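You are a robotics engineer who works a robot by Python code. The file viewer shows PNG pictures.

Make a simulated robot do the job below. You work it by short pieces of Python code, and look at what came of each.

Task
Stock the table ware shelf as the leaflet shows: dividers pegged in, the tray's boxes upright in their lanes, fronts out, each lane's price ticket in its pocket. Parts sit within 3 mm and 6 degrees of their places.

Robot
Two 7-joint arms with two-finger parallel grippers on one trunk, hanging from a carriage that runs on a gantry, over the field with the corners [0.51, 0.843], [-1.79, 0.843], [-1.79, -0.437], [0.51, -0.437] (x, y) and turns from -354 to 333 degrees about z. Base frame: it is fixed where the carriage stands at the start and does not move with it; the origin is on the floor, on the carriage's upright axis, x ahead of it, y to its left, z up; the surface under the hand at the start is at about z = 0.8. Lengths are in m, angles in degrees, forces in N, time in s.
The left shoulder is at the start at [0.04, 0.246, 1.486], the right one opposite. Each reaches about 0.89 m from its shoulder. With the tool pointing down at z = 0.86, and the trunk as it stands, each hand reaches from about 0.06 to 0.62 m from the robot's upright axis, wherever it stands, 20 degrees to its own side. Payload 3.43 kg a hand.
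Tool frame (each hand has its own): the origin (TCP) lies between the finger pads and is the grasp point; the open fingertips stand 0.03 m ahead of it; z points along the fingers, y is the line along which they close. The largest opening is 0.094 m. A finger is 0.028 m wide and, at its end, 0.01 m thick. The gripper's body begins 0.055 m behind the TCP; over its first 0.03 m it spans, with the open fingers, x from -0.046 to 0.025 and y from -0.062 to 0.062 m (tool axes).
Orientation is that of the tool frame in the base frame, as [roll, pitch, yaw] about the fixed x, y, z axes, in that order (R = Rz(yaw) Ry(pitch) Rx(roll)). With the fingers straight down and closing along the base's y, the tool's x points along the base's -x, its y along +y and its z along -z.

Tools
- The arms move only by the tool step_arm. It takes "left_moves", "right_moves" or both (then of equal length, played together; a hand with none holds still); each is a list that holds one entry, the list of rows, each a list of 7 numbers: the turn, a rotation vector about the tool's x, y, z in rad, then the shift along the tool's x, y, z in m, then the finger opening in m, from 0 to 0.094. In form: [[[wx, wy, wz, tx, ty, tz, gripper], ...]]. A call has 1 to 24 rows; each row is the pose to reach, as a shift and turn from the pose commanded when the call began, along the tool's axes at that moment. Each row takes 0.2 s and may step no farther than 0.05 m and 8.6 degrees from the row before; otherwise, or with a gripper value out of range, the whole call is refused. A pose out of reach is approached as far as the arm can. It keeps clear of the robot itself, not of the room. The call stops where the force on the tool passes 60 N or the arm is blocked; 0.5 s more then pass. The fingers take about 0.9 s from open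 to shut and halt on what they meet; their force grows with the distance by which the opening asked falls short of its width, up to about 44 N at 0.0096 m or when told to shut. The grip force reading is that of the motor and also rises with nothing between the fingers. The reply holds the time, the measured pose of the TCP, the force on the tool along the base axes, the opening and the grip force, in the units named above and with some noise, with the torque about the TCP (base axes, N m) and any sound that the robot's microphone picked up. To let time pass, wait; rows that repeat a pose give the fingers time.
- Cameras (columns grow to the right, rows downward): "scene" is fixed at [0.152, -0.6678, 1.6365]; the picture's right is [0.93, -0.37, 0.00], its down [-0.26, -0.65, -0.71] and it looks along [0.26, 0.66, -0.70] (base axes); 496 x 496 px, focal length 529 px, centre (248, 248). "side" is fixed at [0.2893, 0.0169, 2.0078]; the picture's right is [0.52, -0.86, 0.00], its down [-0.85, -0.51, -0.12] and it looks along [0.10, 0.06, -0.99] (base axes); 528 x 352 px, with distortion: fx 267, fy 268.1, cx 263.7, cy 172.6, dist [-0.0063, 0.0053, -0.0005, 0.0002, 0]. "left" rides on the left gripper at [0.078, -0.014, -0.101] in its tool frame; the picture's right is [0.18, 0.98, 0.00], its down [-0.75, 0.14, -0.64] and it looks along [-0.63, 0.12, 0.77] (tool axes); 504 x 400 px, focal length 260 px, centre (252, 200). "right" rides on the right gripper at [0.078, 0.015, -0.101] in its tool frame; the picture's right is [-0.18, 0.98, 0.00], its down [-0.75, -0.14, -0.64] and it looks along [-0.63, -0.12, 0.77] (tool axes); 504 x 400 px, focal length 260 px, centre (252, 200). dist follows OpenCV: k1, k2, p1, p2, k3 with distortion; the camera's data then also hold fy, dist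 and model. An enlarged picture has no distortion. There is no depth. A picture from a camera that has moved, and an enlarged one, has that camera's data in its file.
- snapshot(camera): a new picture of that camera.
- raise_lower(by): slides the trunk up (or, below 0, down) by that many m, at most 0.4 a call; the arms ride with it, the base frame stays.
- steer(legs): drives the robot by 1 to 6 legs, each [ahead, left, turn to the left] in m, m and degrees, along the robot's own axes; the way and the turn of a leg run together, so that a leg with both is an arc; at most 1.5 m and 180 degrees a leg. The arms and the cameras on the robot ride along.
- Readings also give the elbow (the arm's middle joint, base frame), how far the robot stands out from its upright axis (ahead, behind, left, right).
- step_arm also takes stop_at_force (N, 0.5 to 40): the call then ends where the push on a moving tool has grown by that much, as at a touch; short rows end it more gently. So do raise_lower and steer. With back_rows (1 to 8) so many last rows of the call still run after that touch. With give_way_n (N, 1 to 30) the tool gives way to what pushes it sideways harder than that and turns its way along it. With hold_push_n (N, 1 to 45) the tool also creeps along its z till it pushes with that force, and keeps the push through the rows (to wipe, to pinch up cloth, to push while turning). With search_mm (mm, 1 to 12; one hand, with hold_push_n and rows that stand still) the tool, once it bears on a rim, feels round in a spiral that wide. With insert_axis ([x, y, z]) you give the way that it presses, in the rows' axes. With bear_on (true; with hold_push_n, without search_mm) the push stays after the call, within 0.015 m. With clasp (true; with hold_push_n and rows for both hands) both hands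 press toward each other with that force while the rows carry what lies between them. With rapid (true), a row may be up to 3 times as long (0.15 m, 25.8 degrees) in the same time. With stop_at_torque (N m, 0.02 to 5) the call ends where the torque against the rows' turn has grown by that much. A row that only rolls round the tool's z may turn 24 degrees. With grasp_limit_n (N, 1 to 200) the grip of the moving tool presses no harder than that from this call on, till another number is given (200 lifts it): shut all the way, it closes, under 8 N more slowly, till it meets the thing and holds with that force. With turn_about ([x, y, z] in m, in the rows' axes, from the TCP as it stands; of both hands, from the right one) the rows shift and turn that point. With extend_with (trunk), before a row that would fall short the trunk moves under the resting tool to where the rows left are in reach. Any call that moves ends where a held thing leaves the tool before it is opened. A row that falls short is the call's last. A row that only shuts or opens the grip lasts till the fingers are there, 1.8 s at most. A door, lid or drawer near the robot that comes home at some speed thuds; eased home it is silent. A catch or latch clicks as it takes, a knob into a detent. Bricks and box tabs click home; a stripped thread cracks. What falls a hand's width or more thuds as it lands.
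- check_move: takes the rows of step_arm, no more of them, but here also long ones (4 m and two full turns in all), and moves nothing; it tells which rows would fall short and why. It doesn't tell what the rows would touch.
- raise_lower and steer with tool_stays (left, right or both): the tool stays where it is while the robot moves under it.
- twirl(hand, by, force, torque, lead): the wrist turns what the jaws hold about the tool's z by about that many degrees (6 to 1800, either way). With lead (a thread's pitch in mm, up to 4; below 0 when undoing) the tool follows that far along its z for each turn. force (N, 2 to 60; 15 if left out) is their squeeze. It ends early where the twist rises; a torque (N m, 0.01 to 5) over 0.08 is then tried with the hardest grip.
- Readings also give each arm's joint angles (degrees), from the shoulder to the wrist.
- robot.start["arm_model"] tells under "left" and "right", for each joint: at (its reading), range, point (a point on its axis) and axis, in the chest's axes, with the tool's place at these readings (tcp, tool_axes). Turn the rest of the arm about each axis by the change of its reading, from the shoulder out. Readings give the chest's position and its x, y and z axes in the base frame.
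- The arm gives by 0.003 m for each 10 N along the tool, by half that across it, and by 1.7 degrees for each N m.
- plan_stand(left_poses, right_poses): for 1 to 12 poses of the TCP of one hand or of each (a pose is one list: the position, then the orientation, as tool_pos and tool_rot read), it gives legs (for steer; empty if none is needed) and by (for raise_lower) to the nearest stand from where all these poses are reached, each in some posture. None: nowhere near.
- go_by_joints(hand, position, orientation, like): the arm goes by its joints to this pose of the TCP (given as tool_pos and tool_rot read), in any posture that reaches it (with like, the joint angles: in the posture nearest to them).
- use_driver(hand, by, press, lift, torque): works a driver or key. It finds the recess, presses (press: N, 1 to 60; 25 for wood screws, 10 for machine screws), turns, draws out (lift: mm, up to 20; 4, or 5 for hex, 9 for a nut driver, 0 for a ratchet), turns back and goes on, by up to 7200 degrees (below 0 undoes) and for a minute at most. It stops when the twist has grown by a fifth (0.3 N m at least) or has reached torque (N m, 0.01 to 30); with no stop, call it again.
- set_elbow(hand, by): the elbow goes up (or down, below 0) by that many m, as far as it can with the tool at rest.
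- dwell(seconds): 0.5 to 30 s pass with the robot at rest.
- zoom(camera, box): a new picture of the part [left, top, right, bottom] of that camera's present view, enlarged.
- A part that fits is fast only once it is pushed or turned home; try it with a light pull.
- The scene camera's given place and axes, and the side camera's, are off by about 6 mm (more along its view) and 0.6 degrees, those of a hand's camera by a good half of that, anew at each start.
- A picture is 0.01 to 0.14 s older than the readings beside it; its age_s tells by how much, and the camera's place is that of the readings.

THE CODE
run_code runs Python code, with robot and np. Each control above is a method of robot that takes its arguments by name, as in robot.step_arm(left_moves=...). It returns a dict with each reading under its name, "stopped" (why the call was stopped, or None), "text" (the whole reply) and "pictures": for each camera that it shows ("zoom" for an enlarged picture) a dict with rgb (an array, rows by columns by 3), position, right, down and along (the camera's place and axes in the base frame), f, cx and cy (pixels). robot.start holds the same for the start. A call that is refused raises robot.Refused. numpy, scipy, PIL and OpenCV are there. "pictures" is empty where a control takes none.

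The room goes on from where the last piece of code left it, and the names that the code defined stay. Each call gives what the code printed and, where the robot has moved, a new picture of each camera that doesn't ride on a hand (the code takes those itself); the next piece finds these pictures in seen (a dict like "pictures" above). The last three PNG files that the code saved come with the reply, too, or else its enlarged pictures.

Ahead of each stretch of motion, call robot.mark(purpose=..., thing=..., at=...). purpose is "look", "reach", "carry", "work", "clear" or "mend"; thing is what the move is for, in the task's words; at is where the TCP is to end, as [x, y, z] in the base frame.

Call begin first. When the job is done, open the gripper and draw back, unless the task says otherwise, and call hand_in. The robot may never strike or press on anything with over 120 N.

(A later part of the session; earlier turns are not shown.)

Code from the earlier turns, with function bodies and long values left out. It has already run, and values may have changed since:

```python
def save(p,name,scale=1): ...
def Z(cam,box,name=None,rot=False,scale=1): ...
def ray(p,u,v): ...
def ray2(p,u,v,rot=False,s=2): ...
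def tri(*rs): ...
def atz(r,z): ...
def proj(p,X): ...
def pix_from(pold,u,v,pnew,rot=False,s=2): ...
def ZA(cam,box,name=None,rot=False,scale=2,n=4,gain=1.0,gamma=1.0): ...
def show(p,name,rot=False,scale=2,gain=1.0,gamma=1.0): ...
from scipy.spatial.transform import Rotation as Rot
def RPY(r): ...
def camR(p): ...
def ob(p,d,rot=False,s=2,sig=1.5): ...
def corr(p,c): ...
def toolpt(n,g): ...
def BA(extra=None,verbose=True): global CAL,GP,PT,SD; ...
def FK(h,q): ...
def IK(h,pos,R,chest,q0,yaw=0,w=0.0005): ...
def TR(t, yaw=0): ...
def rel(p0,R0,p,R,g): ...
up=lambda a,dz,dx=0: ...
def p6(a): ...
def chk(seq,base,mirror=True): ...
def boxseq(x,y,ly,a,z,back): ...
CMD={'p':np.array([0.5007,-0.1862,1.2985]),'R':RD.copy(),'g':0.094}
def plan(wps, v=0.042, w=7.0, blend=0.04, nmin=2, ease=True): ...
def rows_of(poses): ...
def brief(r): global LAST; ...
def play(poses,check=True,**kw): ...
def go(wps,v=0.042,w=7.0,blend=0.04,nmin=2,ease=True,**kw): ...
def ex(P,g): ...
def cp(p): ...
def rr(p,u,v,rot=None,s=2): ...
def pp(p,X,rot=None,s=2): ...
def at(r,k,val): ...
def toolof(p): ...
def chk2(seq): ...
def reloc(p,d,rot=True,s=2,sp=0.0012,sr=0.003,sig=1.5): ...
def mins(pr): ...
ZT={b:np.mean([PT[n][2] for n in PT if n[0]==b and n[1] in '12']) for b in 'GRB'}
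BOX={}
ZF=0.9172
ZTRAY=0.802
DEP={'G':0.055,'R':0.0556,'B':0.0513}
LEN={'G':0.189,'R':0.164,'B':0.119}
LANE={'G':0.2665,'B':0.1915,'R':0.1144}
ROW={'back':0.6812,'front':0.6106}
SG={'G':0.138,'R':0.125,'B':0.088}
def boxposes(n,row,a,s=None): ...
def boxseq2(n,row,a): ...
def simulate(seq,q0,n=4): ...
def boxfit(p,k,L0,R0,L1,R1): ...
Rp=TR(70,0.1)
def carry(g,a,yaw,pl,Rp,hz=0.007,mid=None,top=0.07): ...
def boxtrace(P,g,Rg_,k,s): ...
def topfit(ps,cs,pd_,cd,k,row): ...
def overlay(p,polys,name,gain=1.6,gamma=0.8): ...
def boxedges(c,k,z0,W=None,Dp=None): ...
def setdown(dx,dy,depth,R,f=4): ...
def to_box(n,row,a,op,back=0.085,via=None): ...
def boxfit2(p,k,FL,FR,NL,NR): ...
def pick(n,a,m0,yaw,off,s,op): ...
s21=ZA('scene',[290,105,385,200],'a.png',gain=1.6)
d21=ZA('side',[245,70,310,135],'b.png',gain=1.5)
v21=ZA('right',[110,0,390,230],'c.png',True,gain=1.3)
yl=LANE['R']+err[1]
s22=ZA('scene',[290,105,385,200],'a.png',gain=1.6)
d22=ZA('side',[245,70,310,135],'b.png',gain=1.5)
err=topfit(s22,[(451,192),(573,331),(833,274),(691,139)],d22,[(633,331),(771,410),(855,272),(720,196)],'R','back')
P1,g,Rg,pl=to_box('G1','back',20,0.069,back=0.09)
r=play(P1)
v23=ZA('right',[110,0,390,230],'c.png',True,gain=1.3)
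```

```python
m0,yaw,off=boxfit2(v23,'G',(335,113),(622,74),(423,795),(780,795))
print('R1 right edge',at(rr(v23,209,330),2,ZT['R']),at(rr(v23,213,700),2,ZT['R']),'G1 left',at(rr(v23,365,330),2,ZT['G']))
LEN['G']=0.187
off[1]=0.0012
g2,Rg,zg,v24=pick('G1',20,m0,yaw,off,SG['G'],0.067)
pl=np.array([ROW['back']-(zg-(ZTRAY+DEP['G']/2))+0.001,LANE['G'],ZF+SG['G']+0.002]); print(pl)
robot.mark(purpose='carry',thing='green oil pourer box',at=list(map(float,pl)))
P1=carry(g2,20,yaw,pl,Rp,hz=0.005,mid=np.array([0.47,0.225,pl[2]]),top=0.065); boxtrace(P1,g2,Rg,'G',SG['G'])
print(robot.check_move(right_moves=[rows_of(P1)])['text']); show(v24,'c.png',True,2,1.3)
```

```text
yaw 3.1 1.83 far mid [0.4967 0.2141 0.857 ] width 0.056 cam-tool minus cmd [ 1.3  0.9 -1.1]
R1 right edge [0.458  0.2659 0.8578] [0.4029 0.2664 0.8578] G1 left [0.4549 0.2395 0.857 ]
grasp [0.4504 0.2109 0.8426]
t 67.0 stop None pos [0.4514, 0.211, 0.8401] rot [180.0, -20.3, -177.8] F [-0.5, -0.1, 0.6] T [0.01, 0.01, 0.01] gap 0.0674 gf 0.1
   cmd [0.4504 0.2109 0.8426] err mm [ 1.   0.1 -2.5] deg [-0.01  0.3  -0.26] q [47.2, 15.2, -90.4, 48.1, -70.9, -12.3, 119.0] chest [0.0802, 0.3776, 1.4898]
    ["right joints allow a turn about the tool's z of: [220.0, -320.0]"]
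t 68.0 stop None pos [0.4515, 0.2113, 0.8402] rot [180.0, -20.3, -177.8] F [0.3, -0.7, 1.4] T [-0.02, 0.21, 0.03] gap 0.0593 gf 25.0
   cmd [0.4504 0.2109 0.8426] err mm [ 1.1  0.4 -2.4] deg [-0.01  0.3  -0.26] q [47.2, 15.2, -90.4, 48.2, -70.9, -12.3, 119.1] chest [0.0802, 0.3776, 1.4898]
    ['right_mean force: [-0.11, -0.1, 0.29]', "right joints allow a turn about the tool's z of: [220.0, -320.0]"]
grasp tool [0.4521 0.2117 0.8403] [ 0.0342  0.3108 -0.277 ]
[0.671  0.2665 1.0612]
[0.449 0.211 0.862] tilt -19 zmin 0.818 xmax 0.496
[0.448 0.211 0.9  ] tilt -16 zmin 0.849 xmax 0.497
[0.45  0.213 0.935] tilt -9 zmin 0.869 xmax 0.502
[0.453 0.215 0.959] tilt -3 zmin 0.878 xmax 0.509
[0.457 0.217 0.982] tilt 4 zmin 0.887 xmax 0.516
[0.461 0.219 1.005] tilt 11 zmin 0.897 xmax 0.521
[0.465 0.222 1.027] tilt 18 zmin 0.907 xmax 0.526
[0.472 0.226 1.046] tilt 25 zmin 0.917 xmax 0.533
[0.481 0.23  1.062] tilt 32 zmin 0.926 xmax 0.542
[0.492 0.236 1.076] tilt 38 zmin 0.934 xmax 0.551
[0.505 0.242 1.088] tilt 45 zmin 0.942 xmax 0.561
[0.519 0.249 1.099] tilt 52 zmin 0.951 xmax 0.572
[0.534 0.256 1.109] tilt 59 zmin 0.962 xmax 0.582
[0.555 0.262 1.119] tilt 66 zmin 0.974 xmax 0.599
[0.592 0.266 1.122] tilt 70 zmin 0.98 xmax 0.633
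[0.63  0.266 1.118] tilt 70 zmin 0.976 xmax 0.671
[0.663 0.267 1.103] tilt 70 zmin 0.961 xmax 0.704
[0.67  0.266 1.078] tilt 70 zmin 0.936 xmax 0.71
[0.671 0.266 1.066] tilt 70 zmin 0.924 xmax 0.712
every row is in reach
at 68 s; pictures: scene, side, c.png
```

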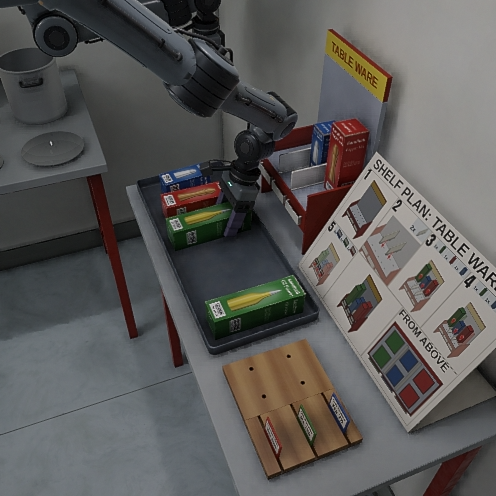

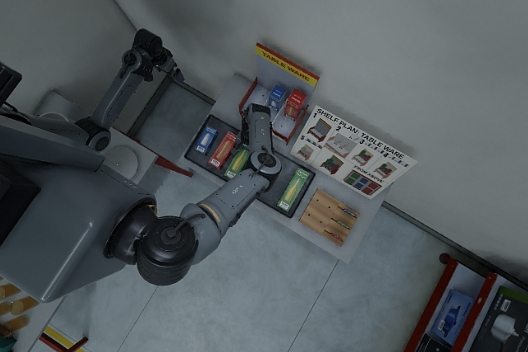

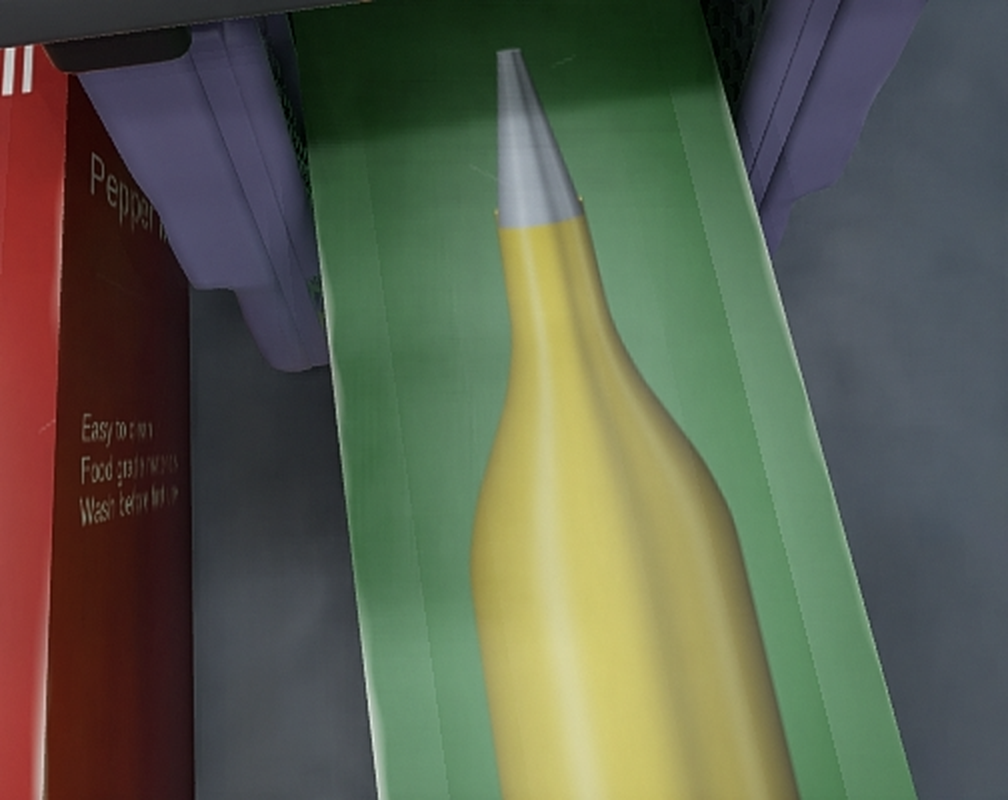

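```python
r=play(P1,check=False); print(r['right_elbow'])
s25=ZA('scene',[265,75,360,170],'a.png',gain=1.6)
d25=ZA('side',[245,65,310,130],'b.png',gain=1.5)
v25=ZA('right',[110,0,390,230],'c.png',True,gain=1.3); print(toolof(v25)[0]-CMD['p'],np.degrees(Rot.from_matrix(toolof(v25)[1]@CMD['R'].T).as_rotvec()))
```

```text
t 72.3 stop None pos [0.6712, 0.2666, 1.0633] rot [179.5, 69.8, 179.4] F [0.3, -0.3, -2.8] T [0.02, -0.01, -0.01] gap 0.0592 gf 24.3
   cmd [0.671  0.2665 1.0662] err mm [ 0.2  0.1 -2.9] deg [ 0.17  0.2  -0.23] q [84.1, 13.3, -146.5, 90.6, 8.4, -71.3, 136.6] chest [0.0793, 0.3759, 1.489]
    ["right joints allow a turn about the tool's z of: [180.0, -310.0]"]
[0.4512, 0.0682, 1.4296]
[ 0.0007 -0.     -0.0027] [ 0.1667  0.2105 -0.4386]
at 72 s; pictures: scene, side, a.png, b.png, c.png
```

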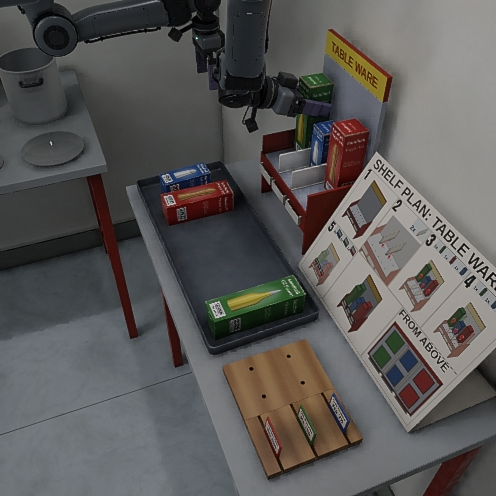

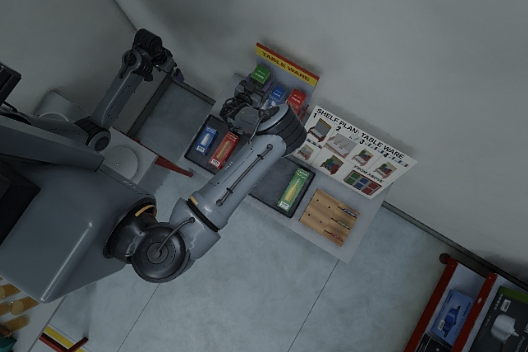

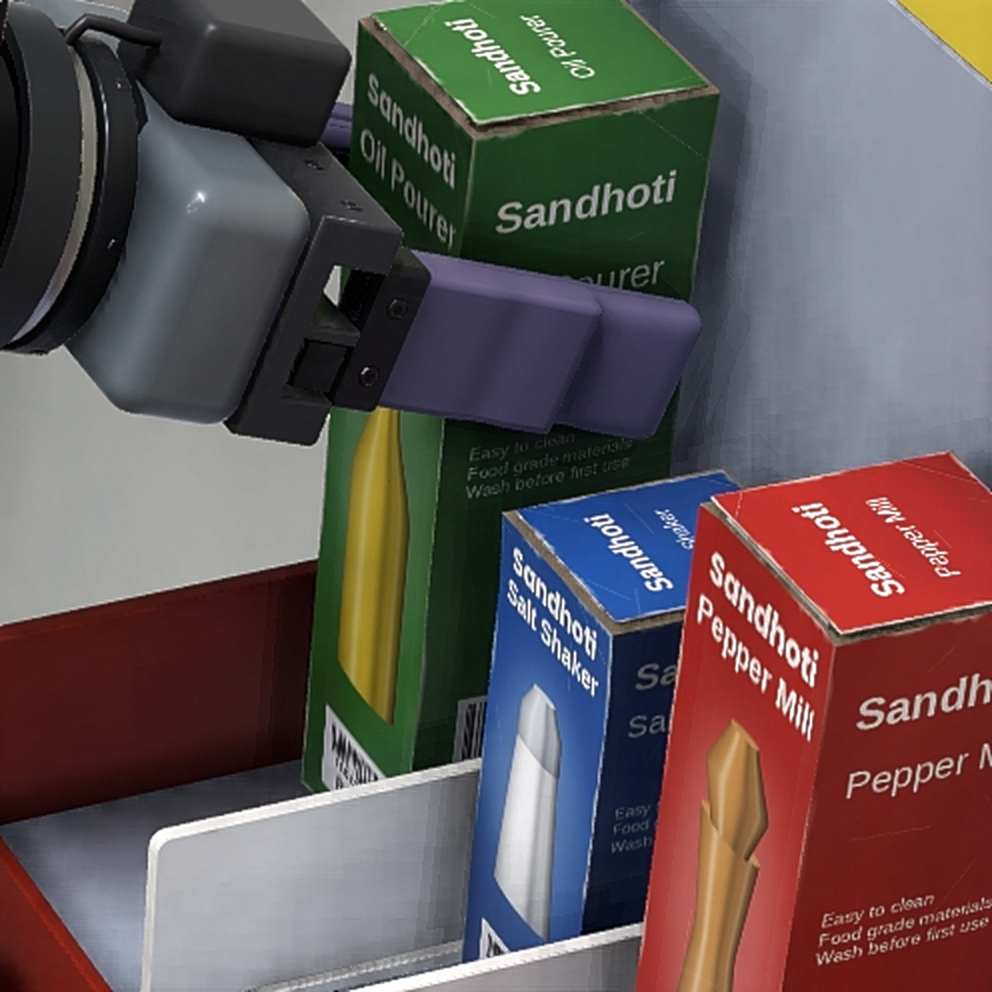

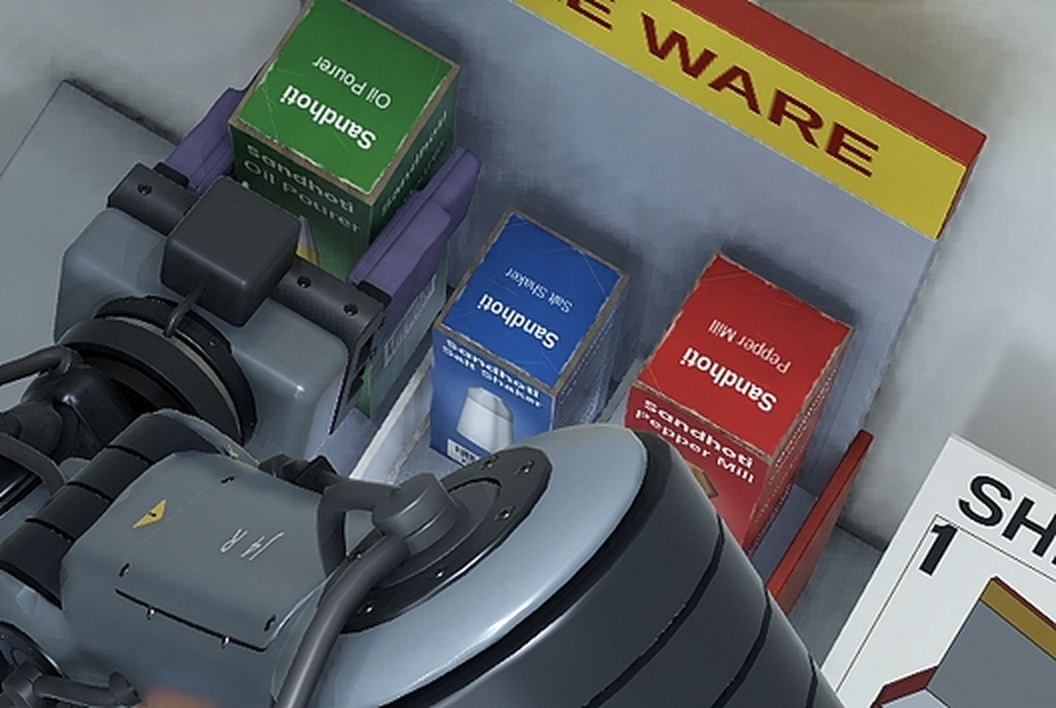

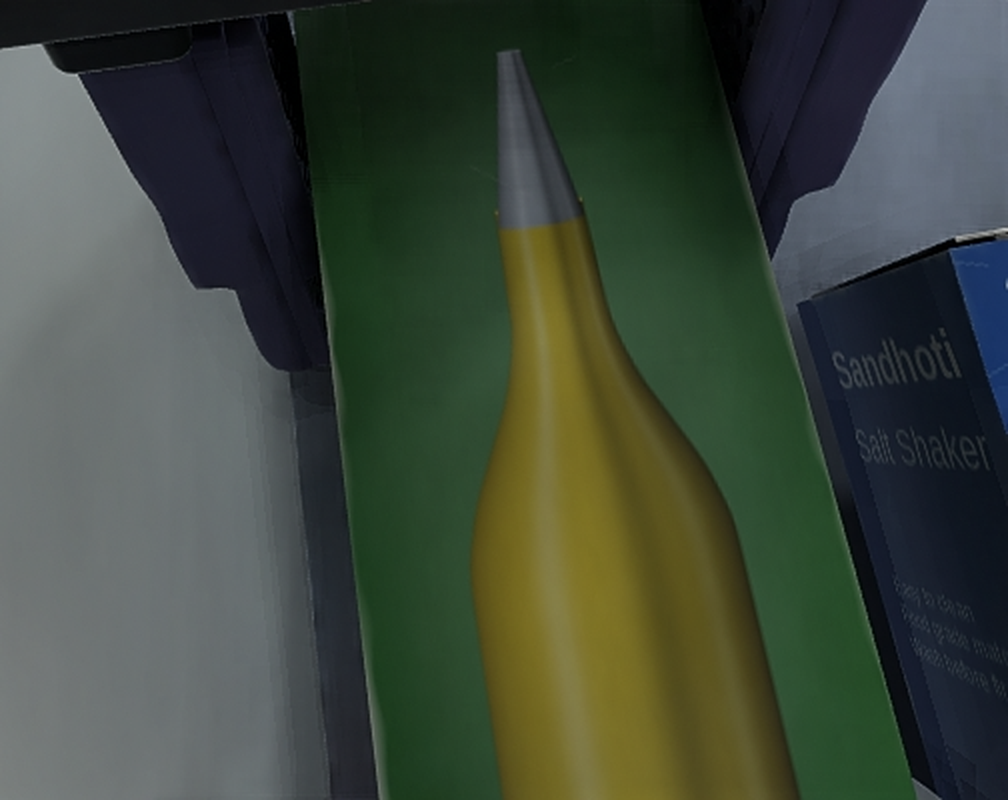

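```python
s25=ZA('scene',[265,66,360,161],'a.png',gain=1.6)
d25=ZA('side',[240,58,305,123],'b.png',gain=1.5)
```

```text
at 72 s; pictures: a.png, b.png
```

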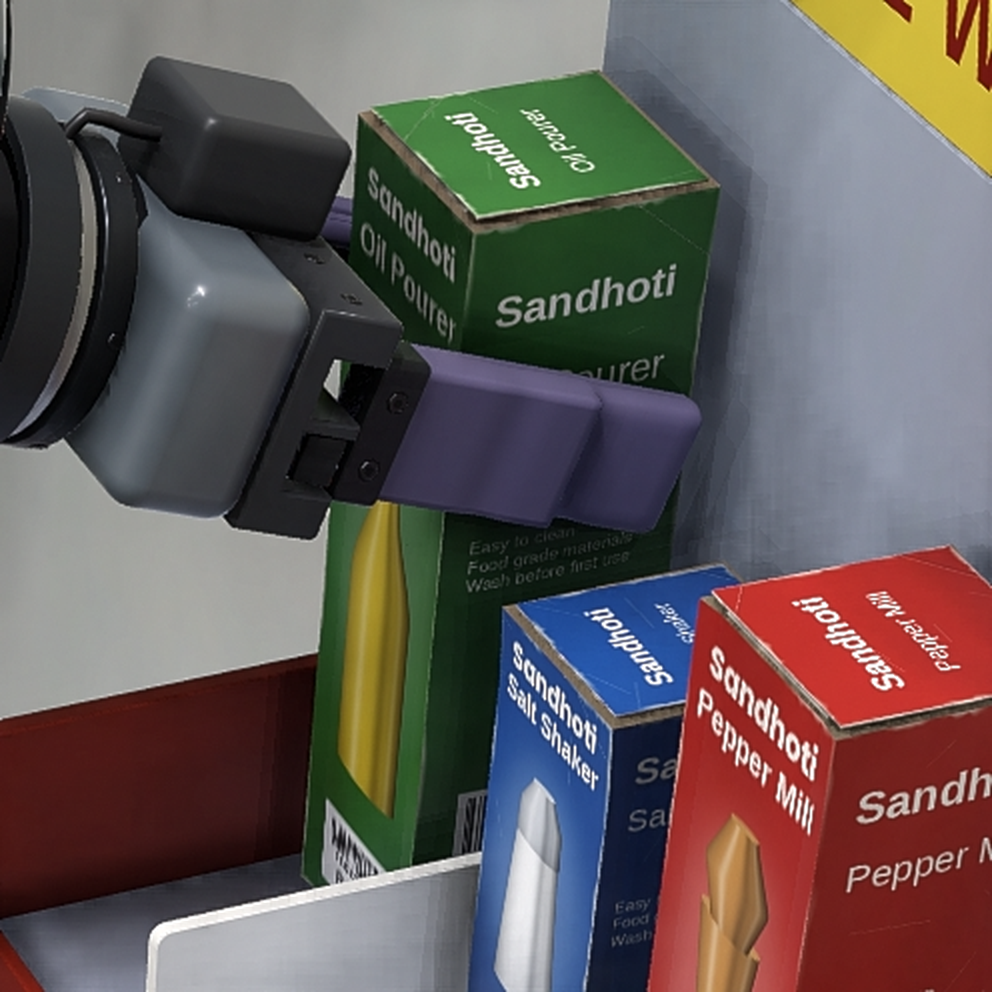

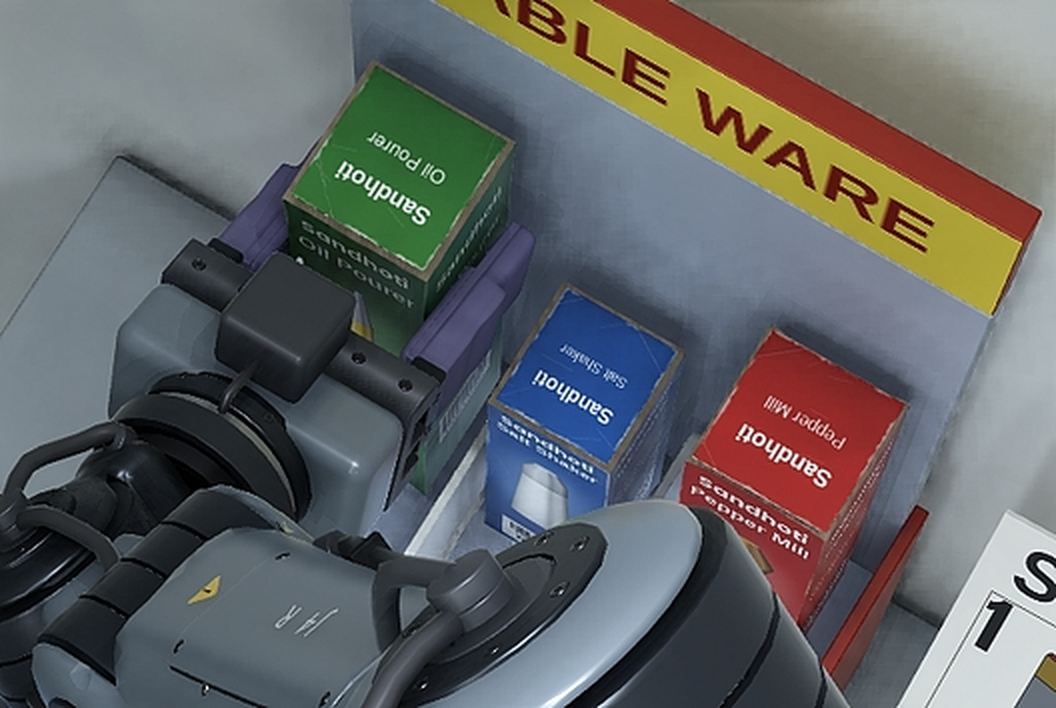

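```python
err=topfit(s25,[(359,113),(473,232),(720,186),(598,69)],d25,[(284,197),(429,282),(516,143),(373,61)],'G','back')
yl=LANE['G']+err[1]
a1,a2=at(rr(s25,302,877),1,yl+0.0277),at(rr(s25,359,113),1,yl+0.0277); b1,b2=at(rr(s25,413,862),1,yl-0.0277),at(rr(s25,473,232),1,yl-0.0277); c1,c2=at(rr(s25,668,570),1,yl-0.0277),at(rr(s25,720,186),1,yl-0.0277)
print(a1,a2,b1,b2,c1,c2)
lean=(a1-a2)[0]; print('base minus top x',lean)
assert np.abs(err[:2]).max()<0.003
r=setdown(-(err[0]+0.5*lean)*0.8,-err[1]*0.8,0.014,Rp)
assert r['stopped']
s26=ZA('scene',[265,66,360,161],'a.png',gain=1.6)
d26=ZA('side',[240,58,305,123],'b.png',gain=1.5)
```

```text
centre [0.6795 0.2661 1.1085] err mm [-1.7 -0.4  4.3] yaw -0.2 size 0.0555 0.055 miss [0.1, 0.1, 0.2, 0.3]
[0.6528 0.2938 0.9203] [0.6522 0.2938 1.1084] [0.6512 0.2384 0.9591] [0.6513 0.2384 1.1087] [0.7065 0.2384 1.0201] [0.7073 0.2384 1.1085]
base minus top x 0.0006071484523735293
t 73.5 stop stopped in row 4 (right hand): the force on the tool changed by as much as was asked; the commanded pose now lies on the row's line, as far along as the tool got pos [0.673, 0.2668, 1.0591] rot [179.8, 69.7, 179.7] F [-0.1, 0.6, 0.1] T [-0.08, 0.05, 0.02] gap 0.0592 gf 25.9
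   cmd [0.673  0.2668 1.0591] err mm [0. 0. 0.] deg [ 0.07  0.3  -0.21] q [83.6, 13.1, -146.3, 89.7, 8.5, -70.9, 136.4] chest [0.0794, 0.3759, 1.4889]
    ["right joints allow a turn about the tool's z of: [180.0, -310.0]", "stopped in row 4 (right hand): the force on the tool changed by as much as was asked; the commanded pose now lies on the row's line, as far along as the tool got"]
at 74 s; pictures: scene, side, a.png, b.png
```

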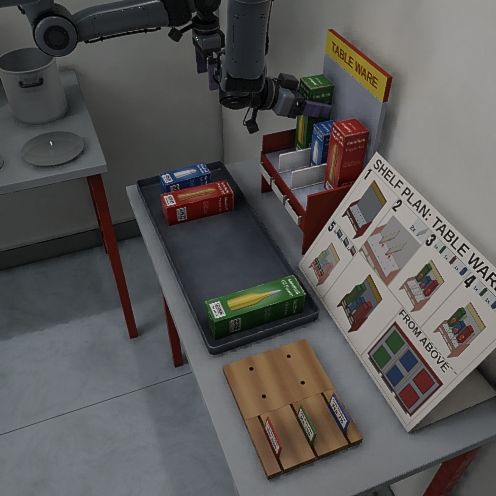

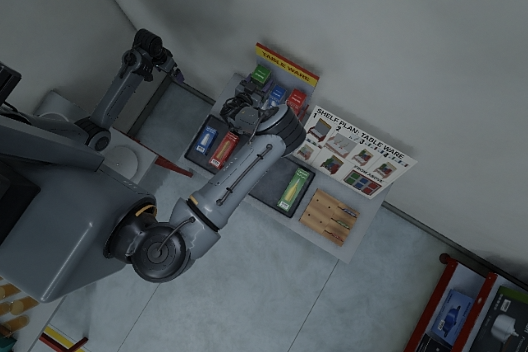

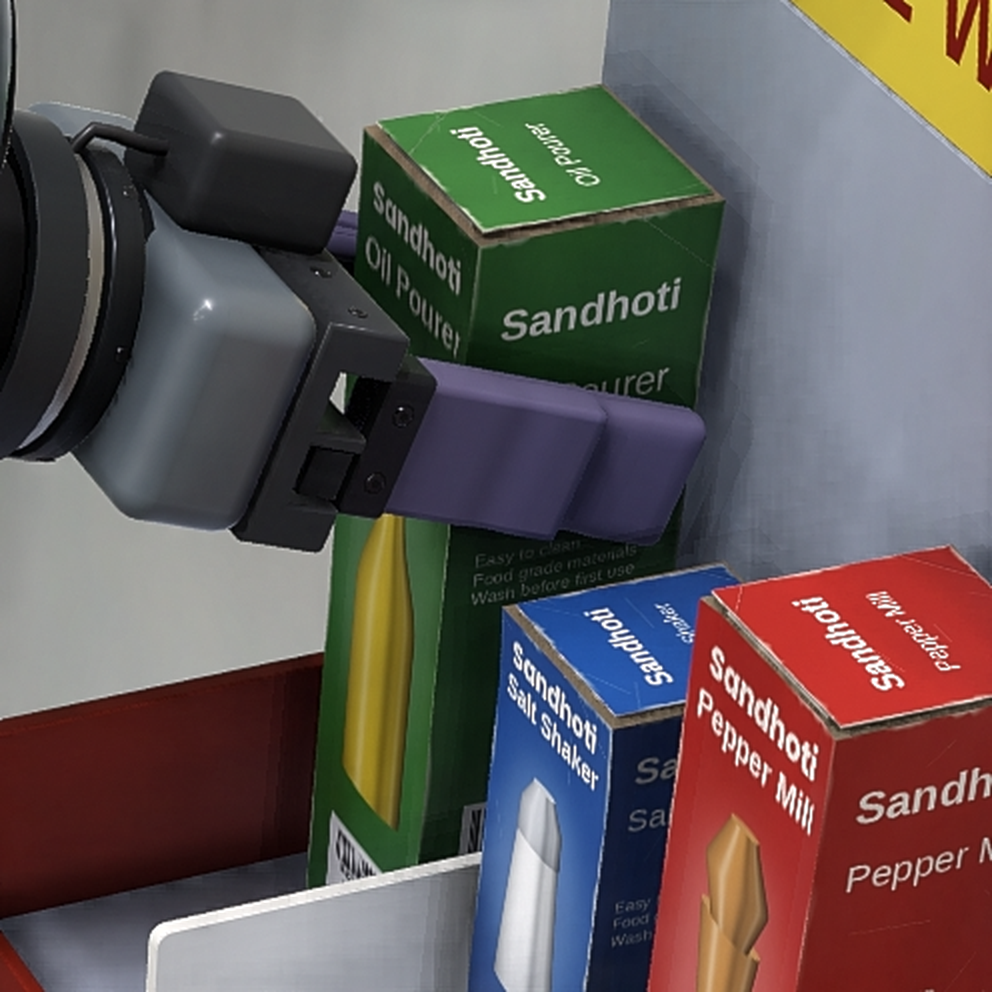

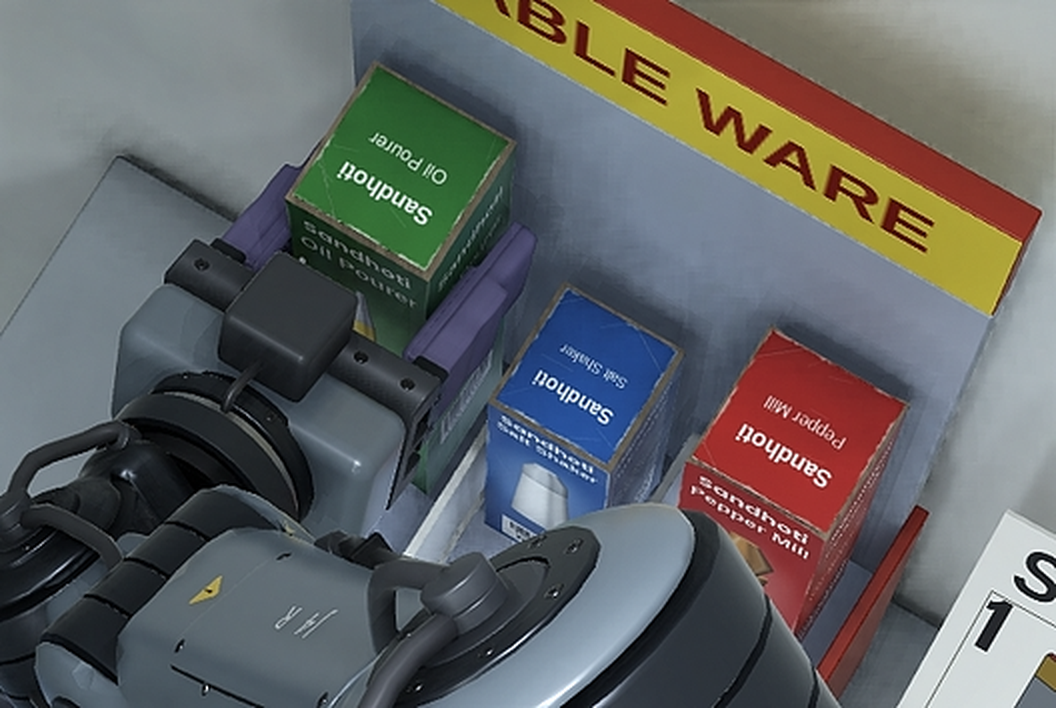

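```python
err=topfit(s26,[(365,127),(479,246),(725,200),(603,84)],d26,[(286,197),(431,282),(518,143),(375,61)],'G','back')
assert np.abs(err[:2]).max()<0.0015
robot.mark(purpose='clear',thing='green oil pourer box',at=list(map(float,CMD['p']-Rp[:,2]*0.1)))
r=play([(CMD['p'].copy(),Rp,0.069)],check=False)
def seqfront(n,a,top=0.045):
    g,Rg,pl,Rp=boxposes(n,'front',a); yaw=BOX[n]['yaw']
    return [(g-Rg[:,2]*0.06,Rg),(g,Rg),(g+[0,0,0.075],TR(-a+5,yaw)),(np.array([0.46,(g[1]+pl[1])/2,pl[2]]),TR(28)),(pl+[-0.06,0,top],Rp),(pl+[-0.006,0,top-0.012],Rp),(pl,Rp),(pl-Rp[:,2]*0.07,Rp)]
p1=CMD['p']-Rp[:,2]*0.075
print('retreat',chk2([(p1,Rp)]))
for a in (14,20):
    ld=[(p1,Rp),((0.49,0.32,1.03),30)]
    print(a,'B1',chk2(ld+seqfront('B1',a)))
mv=lambda y:[((0.48,y,1.02),30)]
print('all',chk2(ld+seqfront('B1',20)+mv(0.24)+seqfront('R1',20)))
simulate(ld+seqfront('B1',20),LAST['right_joint angles'],n=3)
```

```text
centre [0.6815 0.2665 1.1048] err mm [0.3 0.  0.6] yaw -0.3 size 0.0556 0.0553 miss [0.1, 0.1, 0.1, 0.2]
t 74.3 stop None pos [0.673, 0.2667, 1.059] rot [179.8, 69.7, 179.7] F [0.1, 0.7, -0.6] T [-0.01, 0.02, 0.01] gap 0.0691 gf 0.0
   cmd [0.6721 0.2668 1.062 ] err mm [ 0.9 -0.1 -3. ] deg [ 0.07  0.3  -0.21] q [83.6, 13.1, -146.3, 89.7, 8.5, -70.8, 136.4] chest [0.0794, 0.3759, 1.4889]
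    ['right_mean force: [-0.05, 0.48, -0.15]', "right joints allow a turn about the tool's z of: [180.0, -310.0]"]
retreat every row is in reach
14 B1 right hand would fall short: row 3, 4 (row 3: the arm would meet the robot's body; short by 0.01 m and 3.0 degrees; another posture of the arm reaches the last pose; with extend_with the robot looks for a place from which the rows are in reach)
20 B1 right hand would fall short: row 3, 4, 5 (row 3: the arm would meet the robot's body; short by 0.028 m and 9.0 degrees; another posture of the arm reaches the last pose; with extend_with the robot looks for a place from which the rows are in reach)
all right hand would fall short: row 3, 4, 5 (row 3: the arm would meet the robot's body; short by 0.028 m and 9.0 degrees; another posture of the arm reaches the last pose; with extend_with the robot looks for a place from which the rows are in reach)
[0.602 0.267 1.088] [  76.   18. -147.  100.   68.  -77.   77.] 0.0 0.0 elbow [0.43 0.04 1.38] j5 [0.4  0.19 1.14] j6 [0.42 0.27 1.15]
[0.49 0.32 1.03] [ 15.  26. -62. 111.  12. -82.  54.] 0.0 0.0 elbow [0.22 0.01 1.19] j5 [0.35 0.26 1.18] j6 [0.4  0.32 1.19]
[0.45  0.391 0.898] [ 11. -14. -24.  63.  -2. -97.  25.] 0.0 0.0 elbow [0.21 0.23 1.18] j5 [0.45 0.36 1.09] j6 [0.52 0.4  1.08]
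[0.43  0.389 0.842] [ 12. -14. -24.  52.  -6. -88.  29.] 0.0 0.0 elbow [0.22 0.22 1.18] j5 [0.44 0.35 1.05] j6 [0.49 0.39 1.02]
[0.43  0.389 0.917] [  5. -11. -28.  76.  -6. -99.  31.] 0.0 0.0 elbow [0.17 0.21 1.16] j5 [0.42 0.35 1.11] j6 [0.48 0.39 1.1 ]
[0.46  0.29  1.005] [  9.  30. -61. 114.  13. -78.  53.] 0.0 0.0 elbow [ 0.18 -0.02  1.19] j5 [0.32 0.23 1.17] j6 [0.37 0.29 1.17]
[0.536 0.192 1.05 ] [ 17.  42. -82. 107.  64. -35.  31.] 0.0 0.0 elbow [ 0.2  -0.07  1.23] j5 [0.28 0.17 1.1 ] j6 [0.36 0.19 1.12]
[0.59  0.192 1.038] [ 19.  39. -76.  99.  53. -35.  38.] 0.0 0.0 elbow [ 0.22 -0.06  1.22] j5 [0.34 0.16 1.09] j6 [0.41 0.19 1.1 ]
[0.596 0.192 1.005] [ 18.  36. -75.  91.  51. -31.  41.] 0.0 0.0 elbow [ 0.22 -0.04  1.21] j5 [0.34 0.17 1.06] j6 [0.42 0.19 1.07]
[0.53  0.192 1.029] [ 10.  39. -74. 104.  60. -30.  30.] 0.0 0.0 elbow [ 0.18 -0.06  1.21] j5 [0.28 0.17 1.09] j6 [0.35 0.19 1.09]
at 74 s; pictures: scene, side
```

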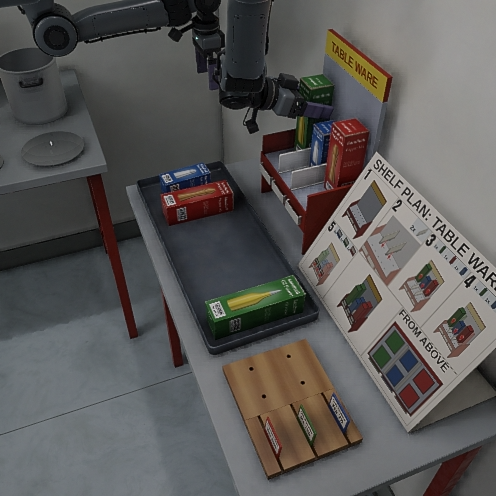

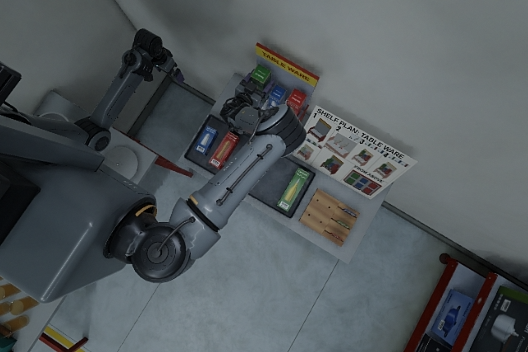

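```python
for a in (14,11,8):
    for via in [((0.49,0.32,1.03),30),((0.52,0.30,1.05),15),((0.47,0.30,1.0),45)]:
        s=chk2([(p1,Rp),via]+seqfront('B1',a)+mv(0.24)+seqfront('R1',18))
        print(a,via,s[:150])
```

```text
14 ((0.49, 0.32, 1.03), 30) right hand would fall short: row 3, 4 (row 3: the arm would meet the robot's body; short by 0.01 m and 3.0 degrees; another posture of the arm reaches
14 ((0.52, 0.3, 1.05), 15) right hand would fall short: row 3, 4 (row 3: the arm would meet the robot's body; short by 0.027 m and 4.0 degrees; another posture of the arm reache
14 ((0.47, 0.3, 1.0), 45) right hand would fall short: row 3, 4 (row 3: the arm would meet the robot's body; short by 0.006 m and 2.0 degrees; another posture of the arm reache
11 ((0.49, 0.32, 1.03), 30) every row is in reach
11 ((0.52, 0.3, 1.05), 15) every row is in reach
11 ((0.47, 0.3, 1.0), 45) every row is in reach
8 ((0.49, 0.32, 1.03), 30) every row is in reach
8 ((0.52, 0.3, 1.05), 15) every row is in reach
8 ((0.47, 0.3, 1.0), 45) every row is in reach
at 74 s; pictures: scene, side
```

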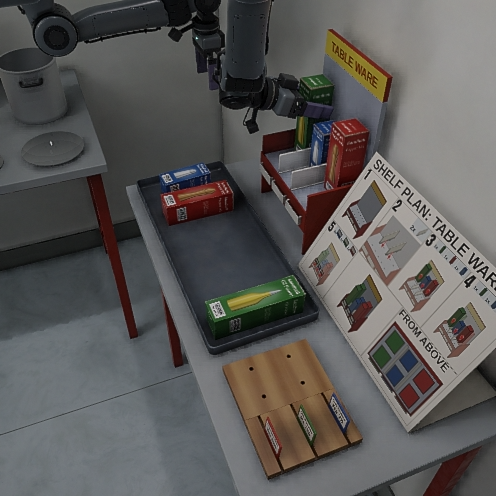

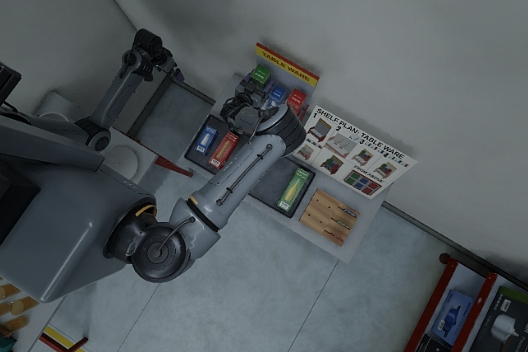

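```python
P1,g,Rg,pl=to_box('B1','front',10,0.068,back=0.085,via=np.array([0.49,0.32,1.03]))
r=play(P1); print(r['right_elbow'])
v27=ZA('right',[110,0,390,230],'c.png',True,gain=1.3)
s27=ZA('scene',[152,135,272,260],'a.png',gain=1.5)
```

```text
[0.654 0.267 1.069] 70 | [0.583 0.272 1.084] 66 | [0.546 0.291 1.063] 52 | [0.511 0.31  1.041] 38 | [0.483 0.334 1.014] 24 | [0.463 0.362 0.98 ] 10 | [0.445 0.388 0.938] -4 | [0.44  0.39  0.901] -10 | 15
t 77.9 stop None pos [0.4414, 0.3925, 0.9003] rot [179.8, -10.2, -175.3] F [-0.4, 0.6, 0.3] T [0.02, 0.0, -0.01] gap 0.0684 gf 0.1
   cmd [0.4402 0.3899 0.9011] err mm [ 1.2  2.6 -0.8] deg [ 0.18  0.22 -0.09] q [6.9, -8.8, -26.8, 71.5, -25.4, -91.1, 49.0] chest [0.0794, 0.3759, 1.4924]
    ["right joints allow a turn about the tool's z of: [80.0, -350.0]"]
[0.1891, 0.1989, 1.1638]
at 78 s; pictures: scene, side, c.png, a.png
```

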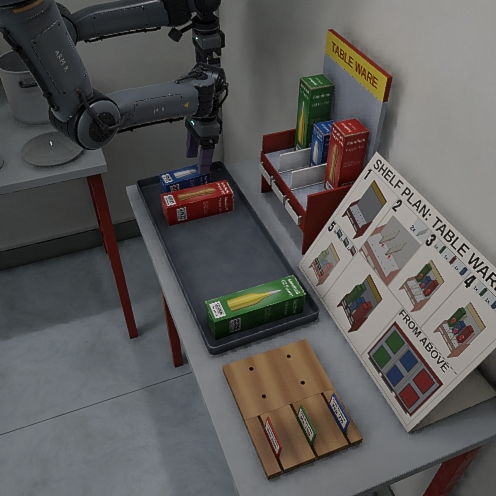

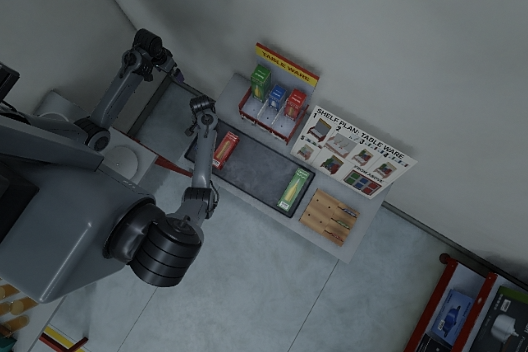

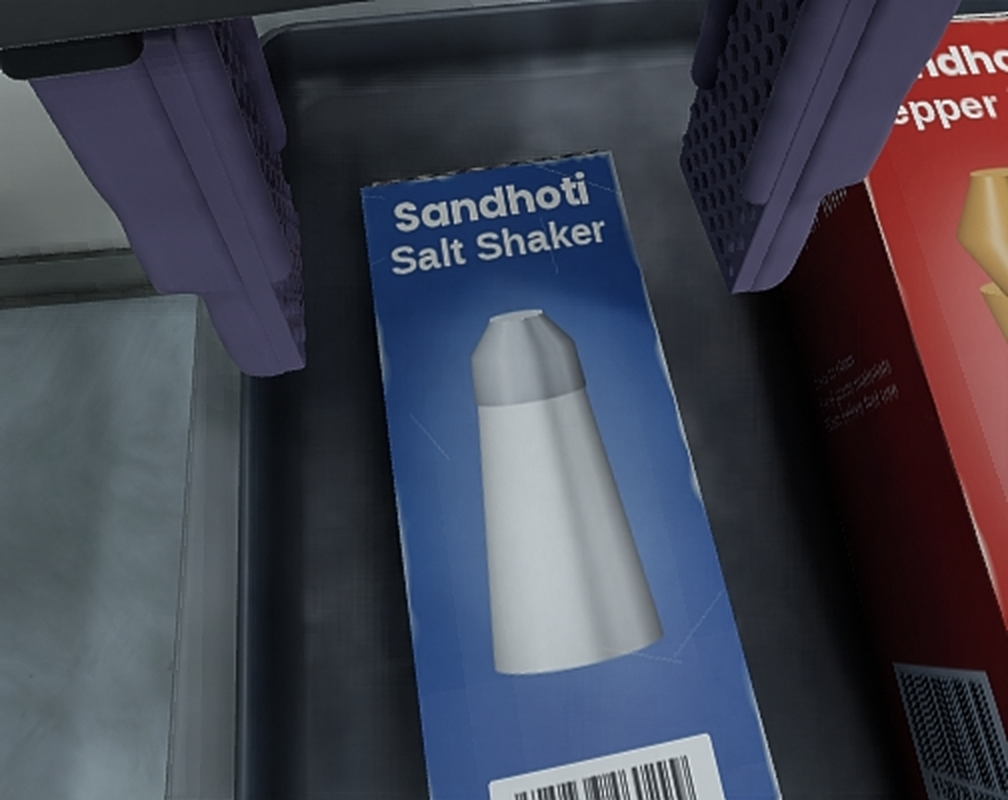

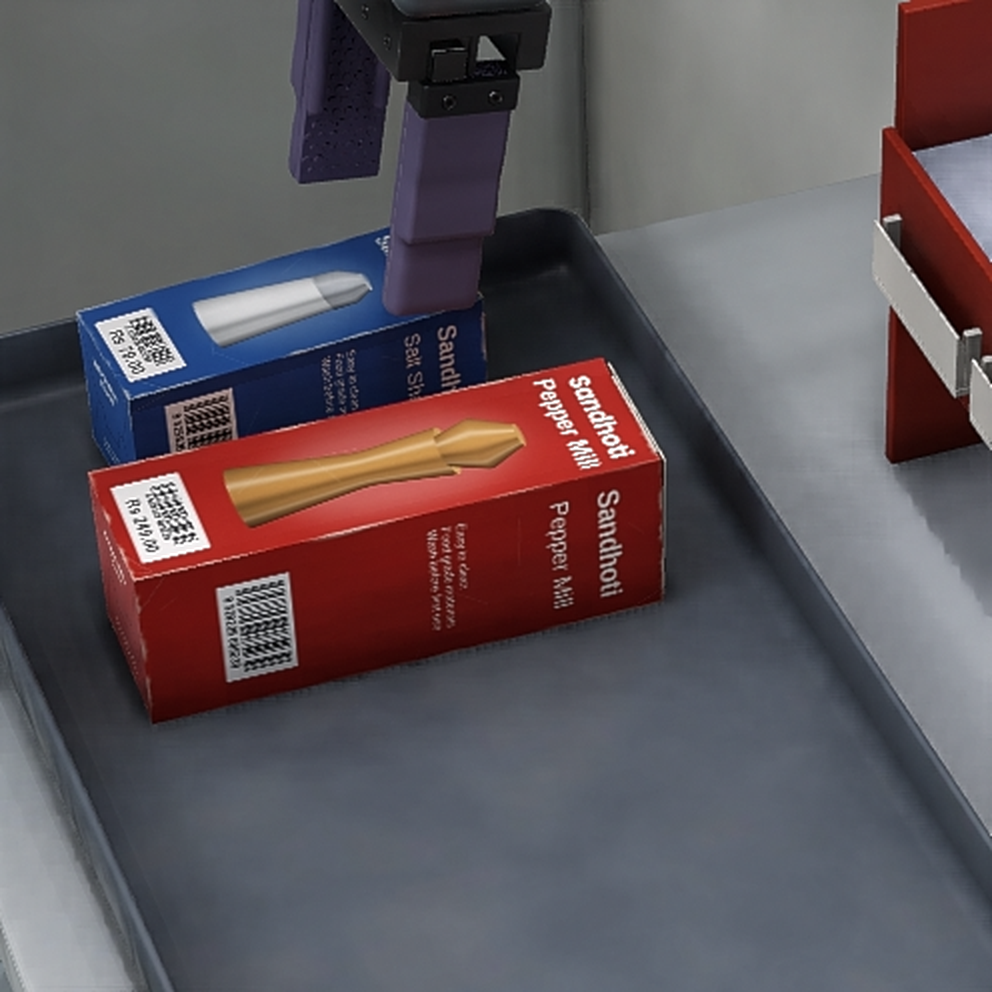

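```python
m0,yaw,off=boxfit2(v27,'B',(361,189),(611,151),(429,795),(779,795))
g2,Rg,zg,v28=pick('B1',10,m0,yaw,off,0.088,0.066)
Rp80=TR(80,0.2)
pl=np.array([ROW['front']-(zg-(ZTRAY+DEP['B']/2))+0.001,LANE['B']-0.0005,ZF+0.088+0.002]); print(pl)
robot.mark(purpose='carry',thing='blue salt shaker box',at=list(map(float,pl)))
def carryf(g,a,yaw,pl,Rp,hz=0.006,top=0.06,mx=0.455):
    mid=np.array([mx,(g[1]+pl[1])/2,pl[2]+0.015])
    return plan([(g+[-0.002,0,0.08],TR(-a+5,yaw),0.0),(mid,TR(38-a/2,yaw/2),0.0),(np.array([pl[0]-0.065,pl[1],pl[2]+top]),Rp,0.0),(pl+[0.001,0,top-0.01],Rp,0.0),(pl+[0,0,hz],Rp,0.0)],blend=[0.035,0.05,0.025,0.022],v=0.038,w=7.2)
P1=carryf(g2,10,yaw,pl,Rp80); boxtrace(P1,g2,Rg,'B',0.088)
print(robot.check_move(right_moves=[rows_of(P1)])['text']); show(v28,'c.png',True,2,1.3)
```

```text
yaw 4.35 4.08 far mid [0.4571 0.3918 0.8533] width 0.05 cam-tool minus cmd [ 0.1  1.7 -0.7]
grasp [0.4275 0.3879 0.8424]
t 79.2 stop None pos [0.4293, 0.3889, 0.8401] rot [-179.9, -10.5, -175.8] F [-0.2, 0.0, -0.2] T [0.0, 0.01, 0.01] gap 0.0665 gf 0.1
   cmd [0.4275 0.3879 0.8424] err mm [ 1.8  1.  -2.3] deg [-0.13  0.49  0.  ] q [9.6, -7.4, -31.2, 59.9, -21.8, -80.4, 49.2] chest [0.0794, 0.3759, 1.4923]
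    ["right joints allow a turn about the tool's z of: [50.0, -340.0]"]
t 80.5 stop None pos [0.4294, 0.3889, 0.8401] rot [-179.9, -10.5, -175.8] F [-0.5, -0.8, 0.1] T [-0.02, 0.02, -0.04] gap 0.0531 gf 24.7
   cmd [0.4275 0.3879 0.8424] err mm [ 1.9  1.  -2.3] deg [-0.13  0.49  0.  ] q [9.6, -7.4, -31.2, 59.9, -21.8, -80.4, 49.2] chest [0.0794, 0.3759, 1.4924]
    ['right_mean force: [0.1, 0.14, -0.06]', "right joints allow a turn about the tool's z of: [50.0, -340.0]"]
grasp tool [0.4296 0.3889 0.8404] [-0.2197  0.2955 -0.0503]
[0.5986 0.191  1.0072]
[0.427 0.388 0.861] tilt -9 zmin 0.819 xmax 0.459
[0.426 0.387 0.898] tilt -6 zmin 0.852 xmax 0.46
[0.429 0.376 0.931] tilt -1 zmin 0.877 xmax 0.467
[0.434 0.358 0.952] tilt 6 zmin 0.889 xmax 0.476
[0.44  0.34  0.971] tilt 13 zmin 0.899 xmax 0.484
[0.445 0.322 0.989] tilt 20 zmin 0.909 xmax 0.492
[0.452 0.305 1.005] tilt 27 zmin 0.919 xmax 0.501
[0.46  0.288 1.018] tilt 34 zmin 0.928 xmax 0.51
[0.47  0.273 1.028] tilt 41 zmin 0.934 xmax 0.52
[0.48  0.258 1.037] tilt 48 zmin 0.94 xmax 0.531
[0.492 0.243 1.043] tilt 55 zmin 0.947 xmax 0.542
[0.504 0.228 1.05 ] tilt 62 zmin 0.954 xmax 0.552
[0.515 0.214 1.057] tilt 69 zmin 0.963 xmax 0.561
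[0.53  0.199 1.063] tilt 76 zmin 0.972 xmax 0.572
[0.563 0.191 1.063] tilt 80 zmin 0.975 xmax 0.604
[0.596 0.191 1.05 ] tilt 80 zmin 0.962 xmax 0.637
[0.599 0.191 1.024] tilt 80 zmin 0.936 xmax 0.639
[0.599 0.191 1.013] tilt 80 zmin 0.925 xmax 0.639
every row is in reach
at 81 s; pictures: scene, side, c.png
```

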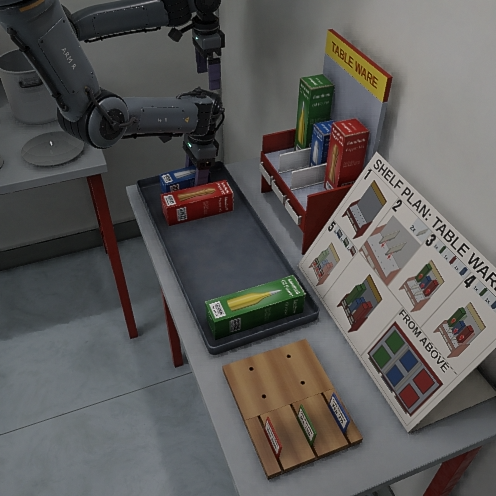

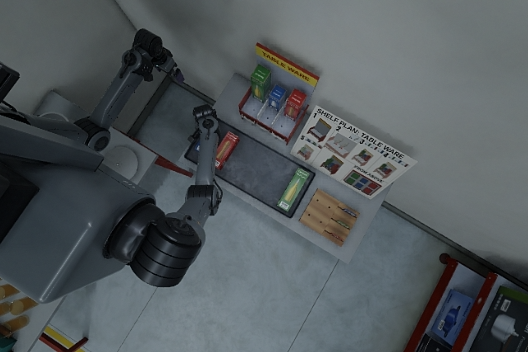

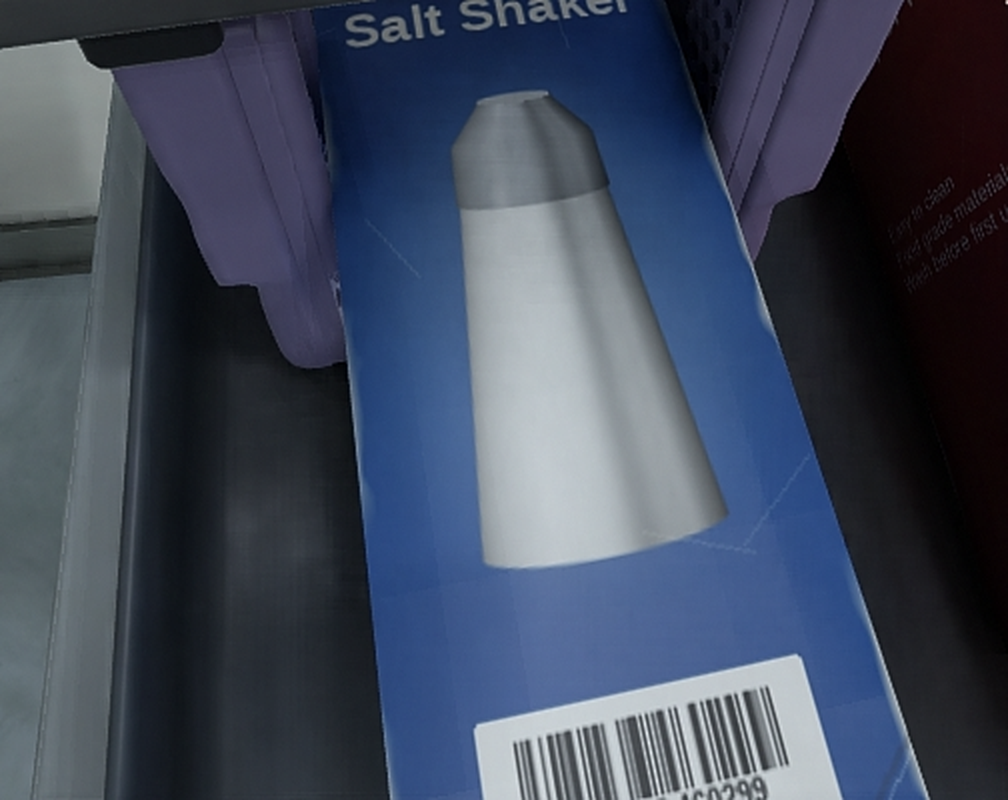

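```python
r=play(P1,check=False); print(r['right_elbow'])
s29=ZA('scene',[255,110,350,205],'a.png',gain=1.6)
d29=ZA('side',[240,68,305,133],'b.png',gain=1.5)
v29=ZA('right',[110,0,390,230],'c.png',True,gain=1.3); print(toolof(v29)[0]-CMD['p'],np.degrees(Rot.from_matrix(toolof(v29)[1]@CMD['R'].T).as_rotvec()))
```

```text
t 84.9 stop None pos [0.599, 0.1917, 1.0116] rot [-179.6, 80.0, -179.6] F [-0.1, -0.4, -1.1] T [-0.02, 0.03, 0.0] gap 0.0528 gf 24.8
   cmd [0.5986 0.191  1.0132] err mm [ 0.4  0.7 -1.6] deg [-0.07 -0.   -0.19] q [30.2, 33.4, -97.2, 82.5, 68.0, -30.1, 49.0] chest [0.079, 0.3771, 1.4905]
    ["right joints allow a turn about the tool's z of: [180.0, -240.0]"]
[0.2678, -0.0303, 1.2301]
[ 0.      0.001  -0.0008] [ 0.0275  0.0332 -0.2553]
at 85 s; pictures: scene, side, a.png, b.png, c.png
```

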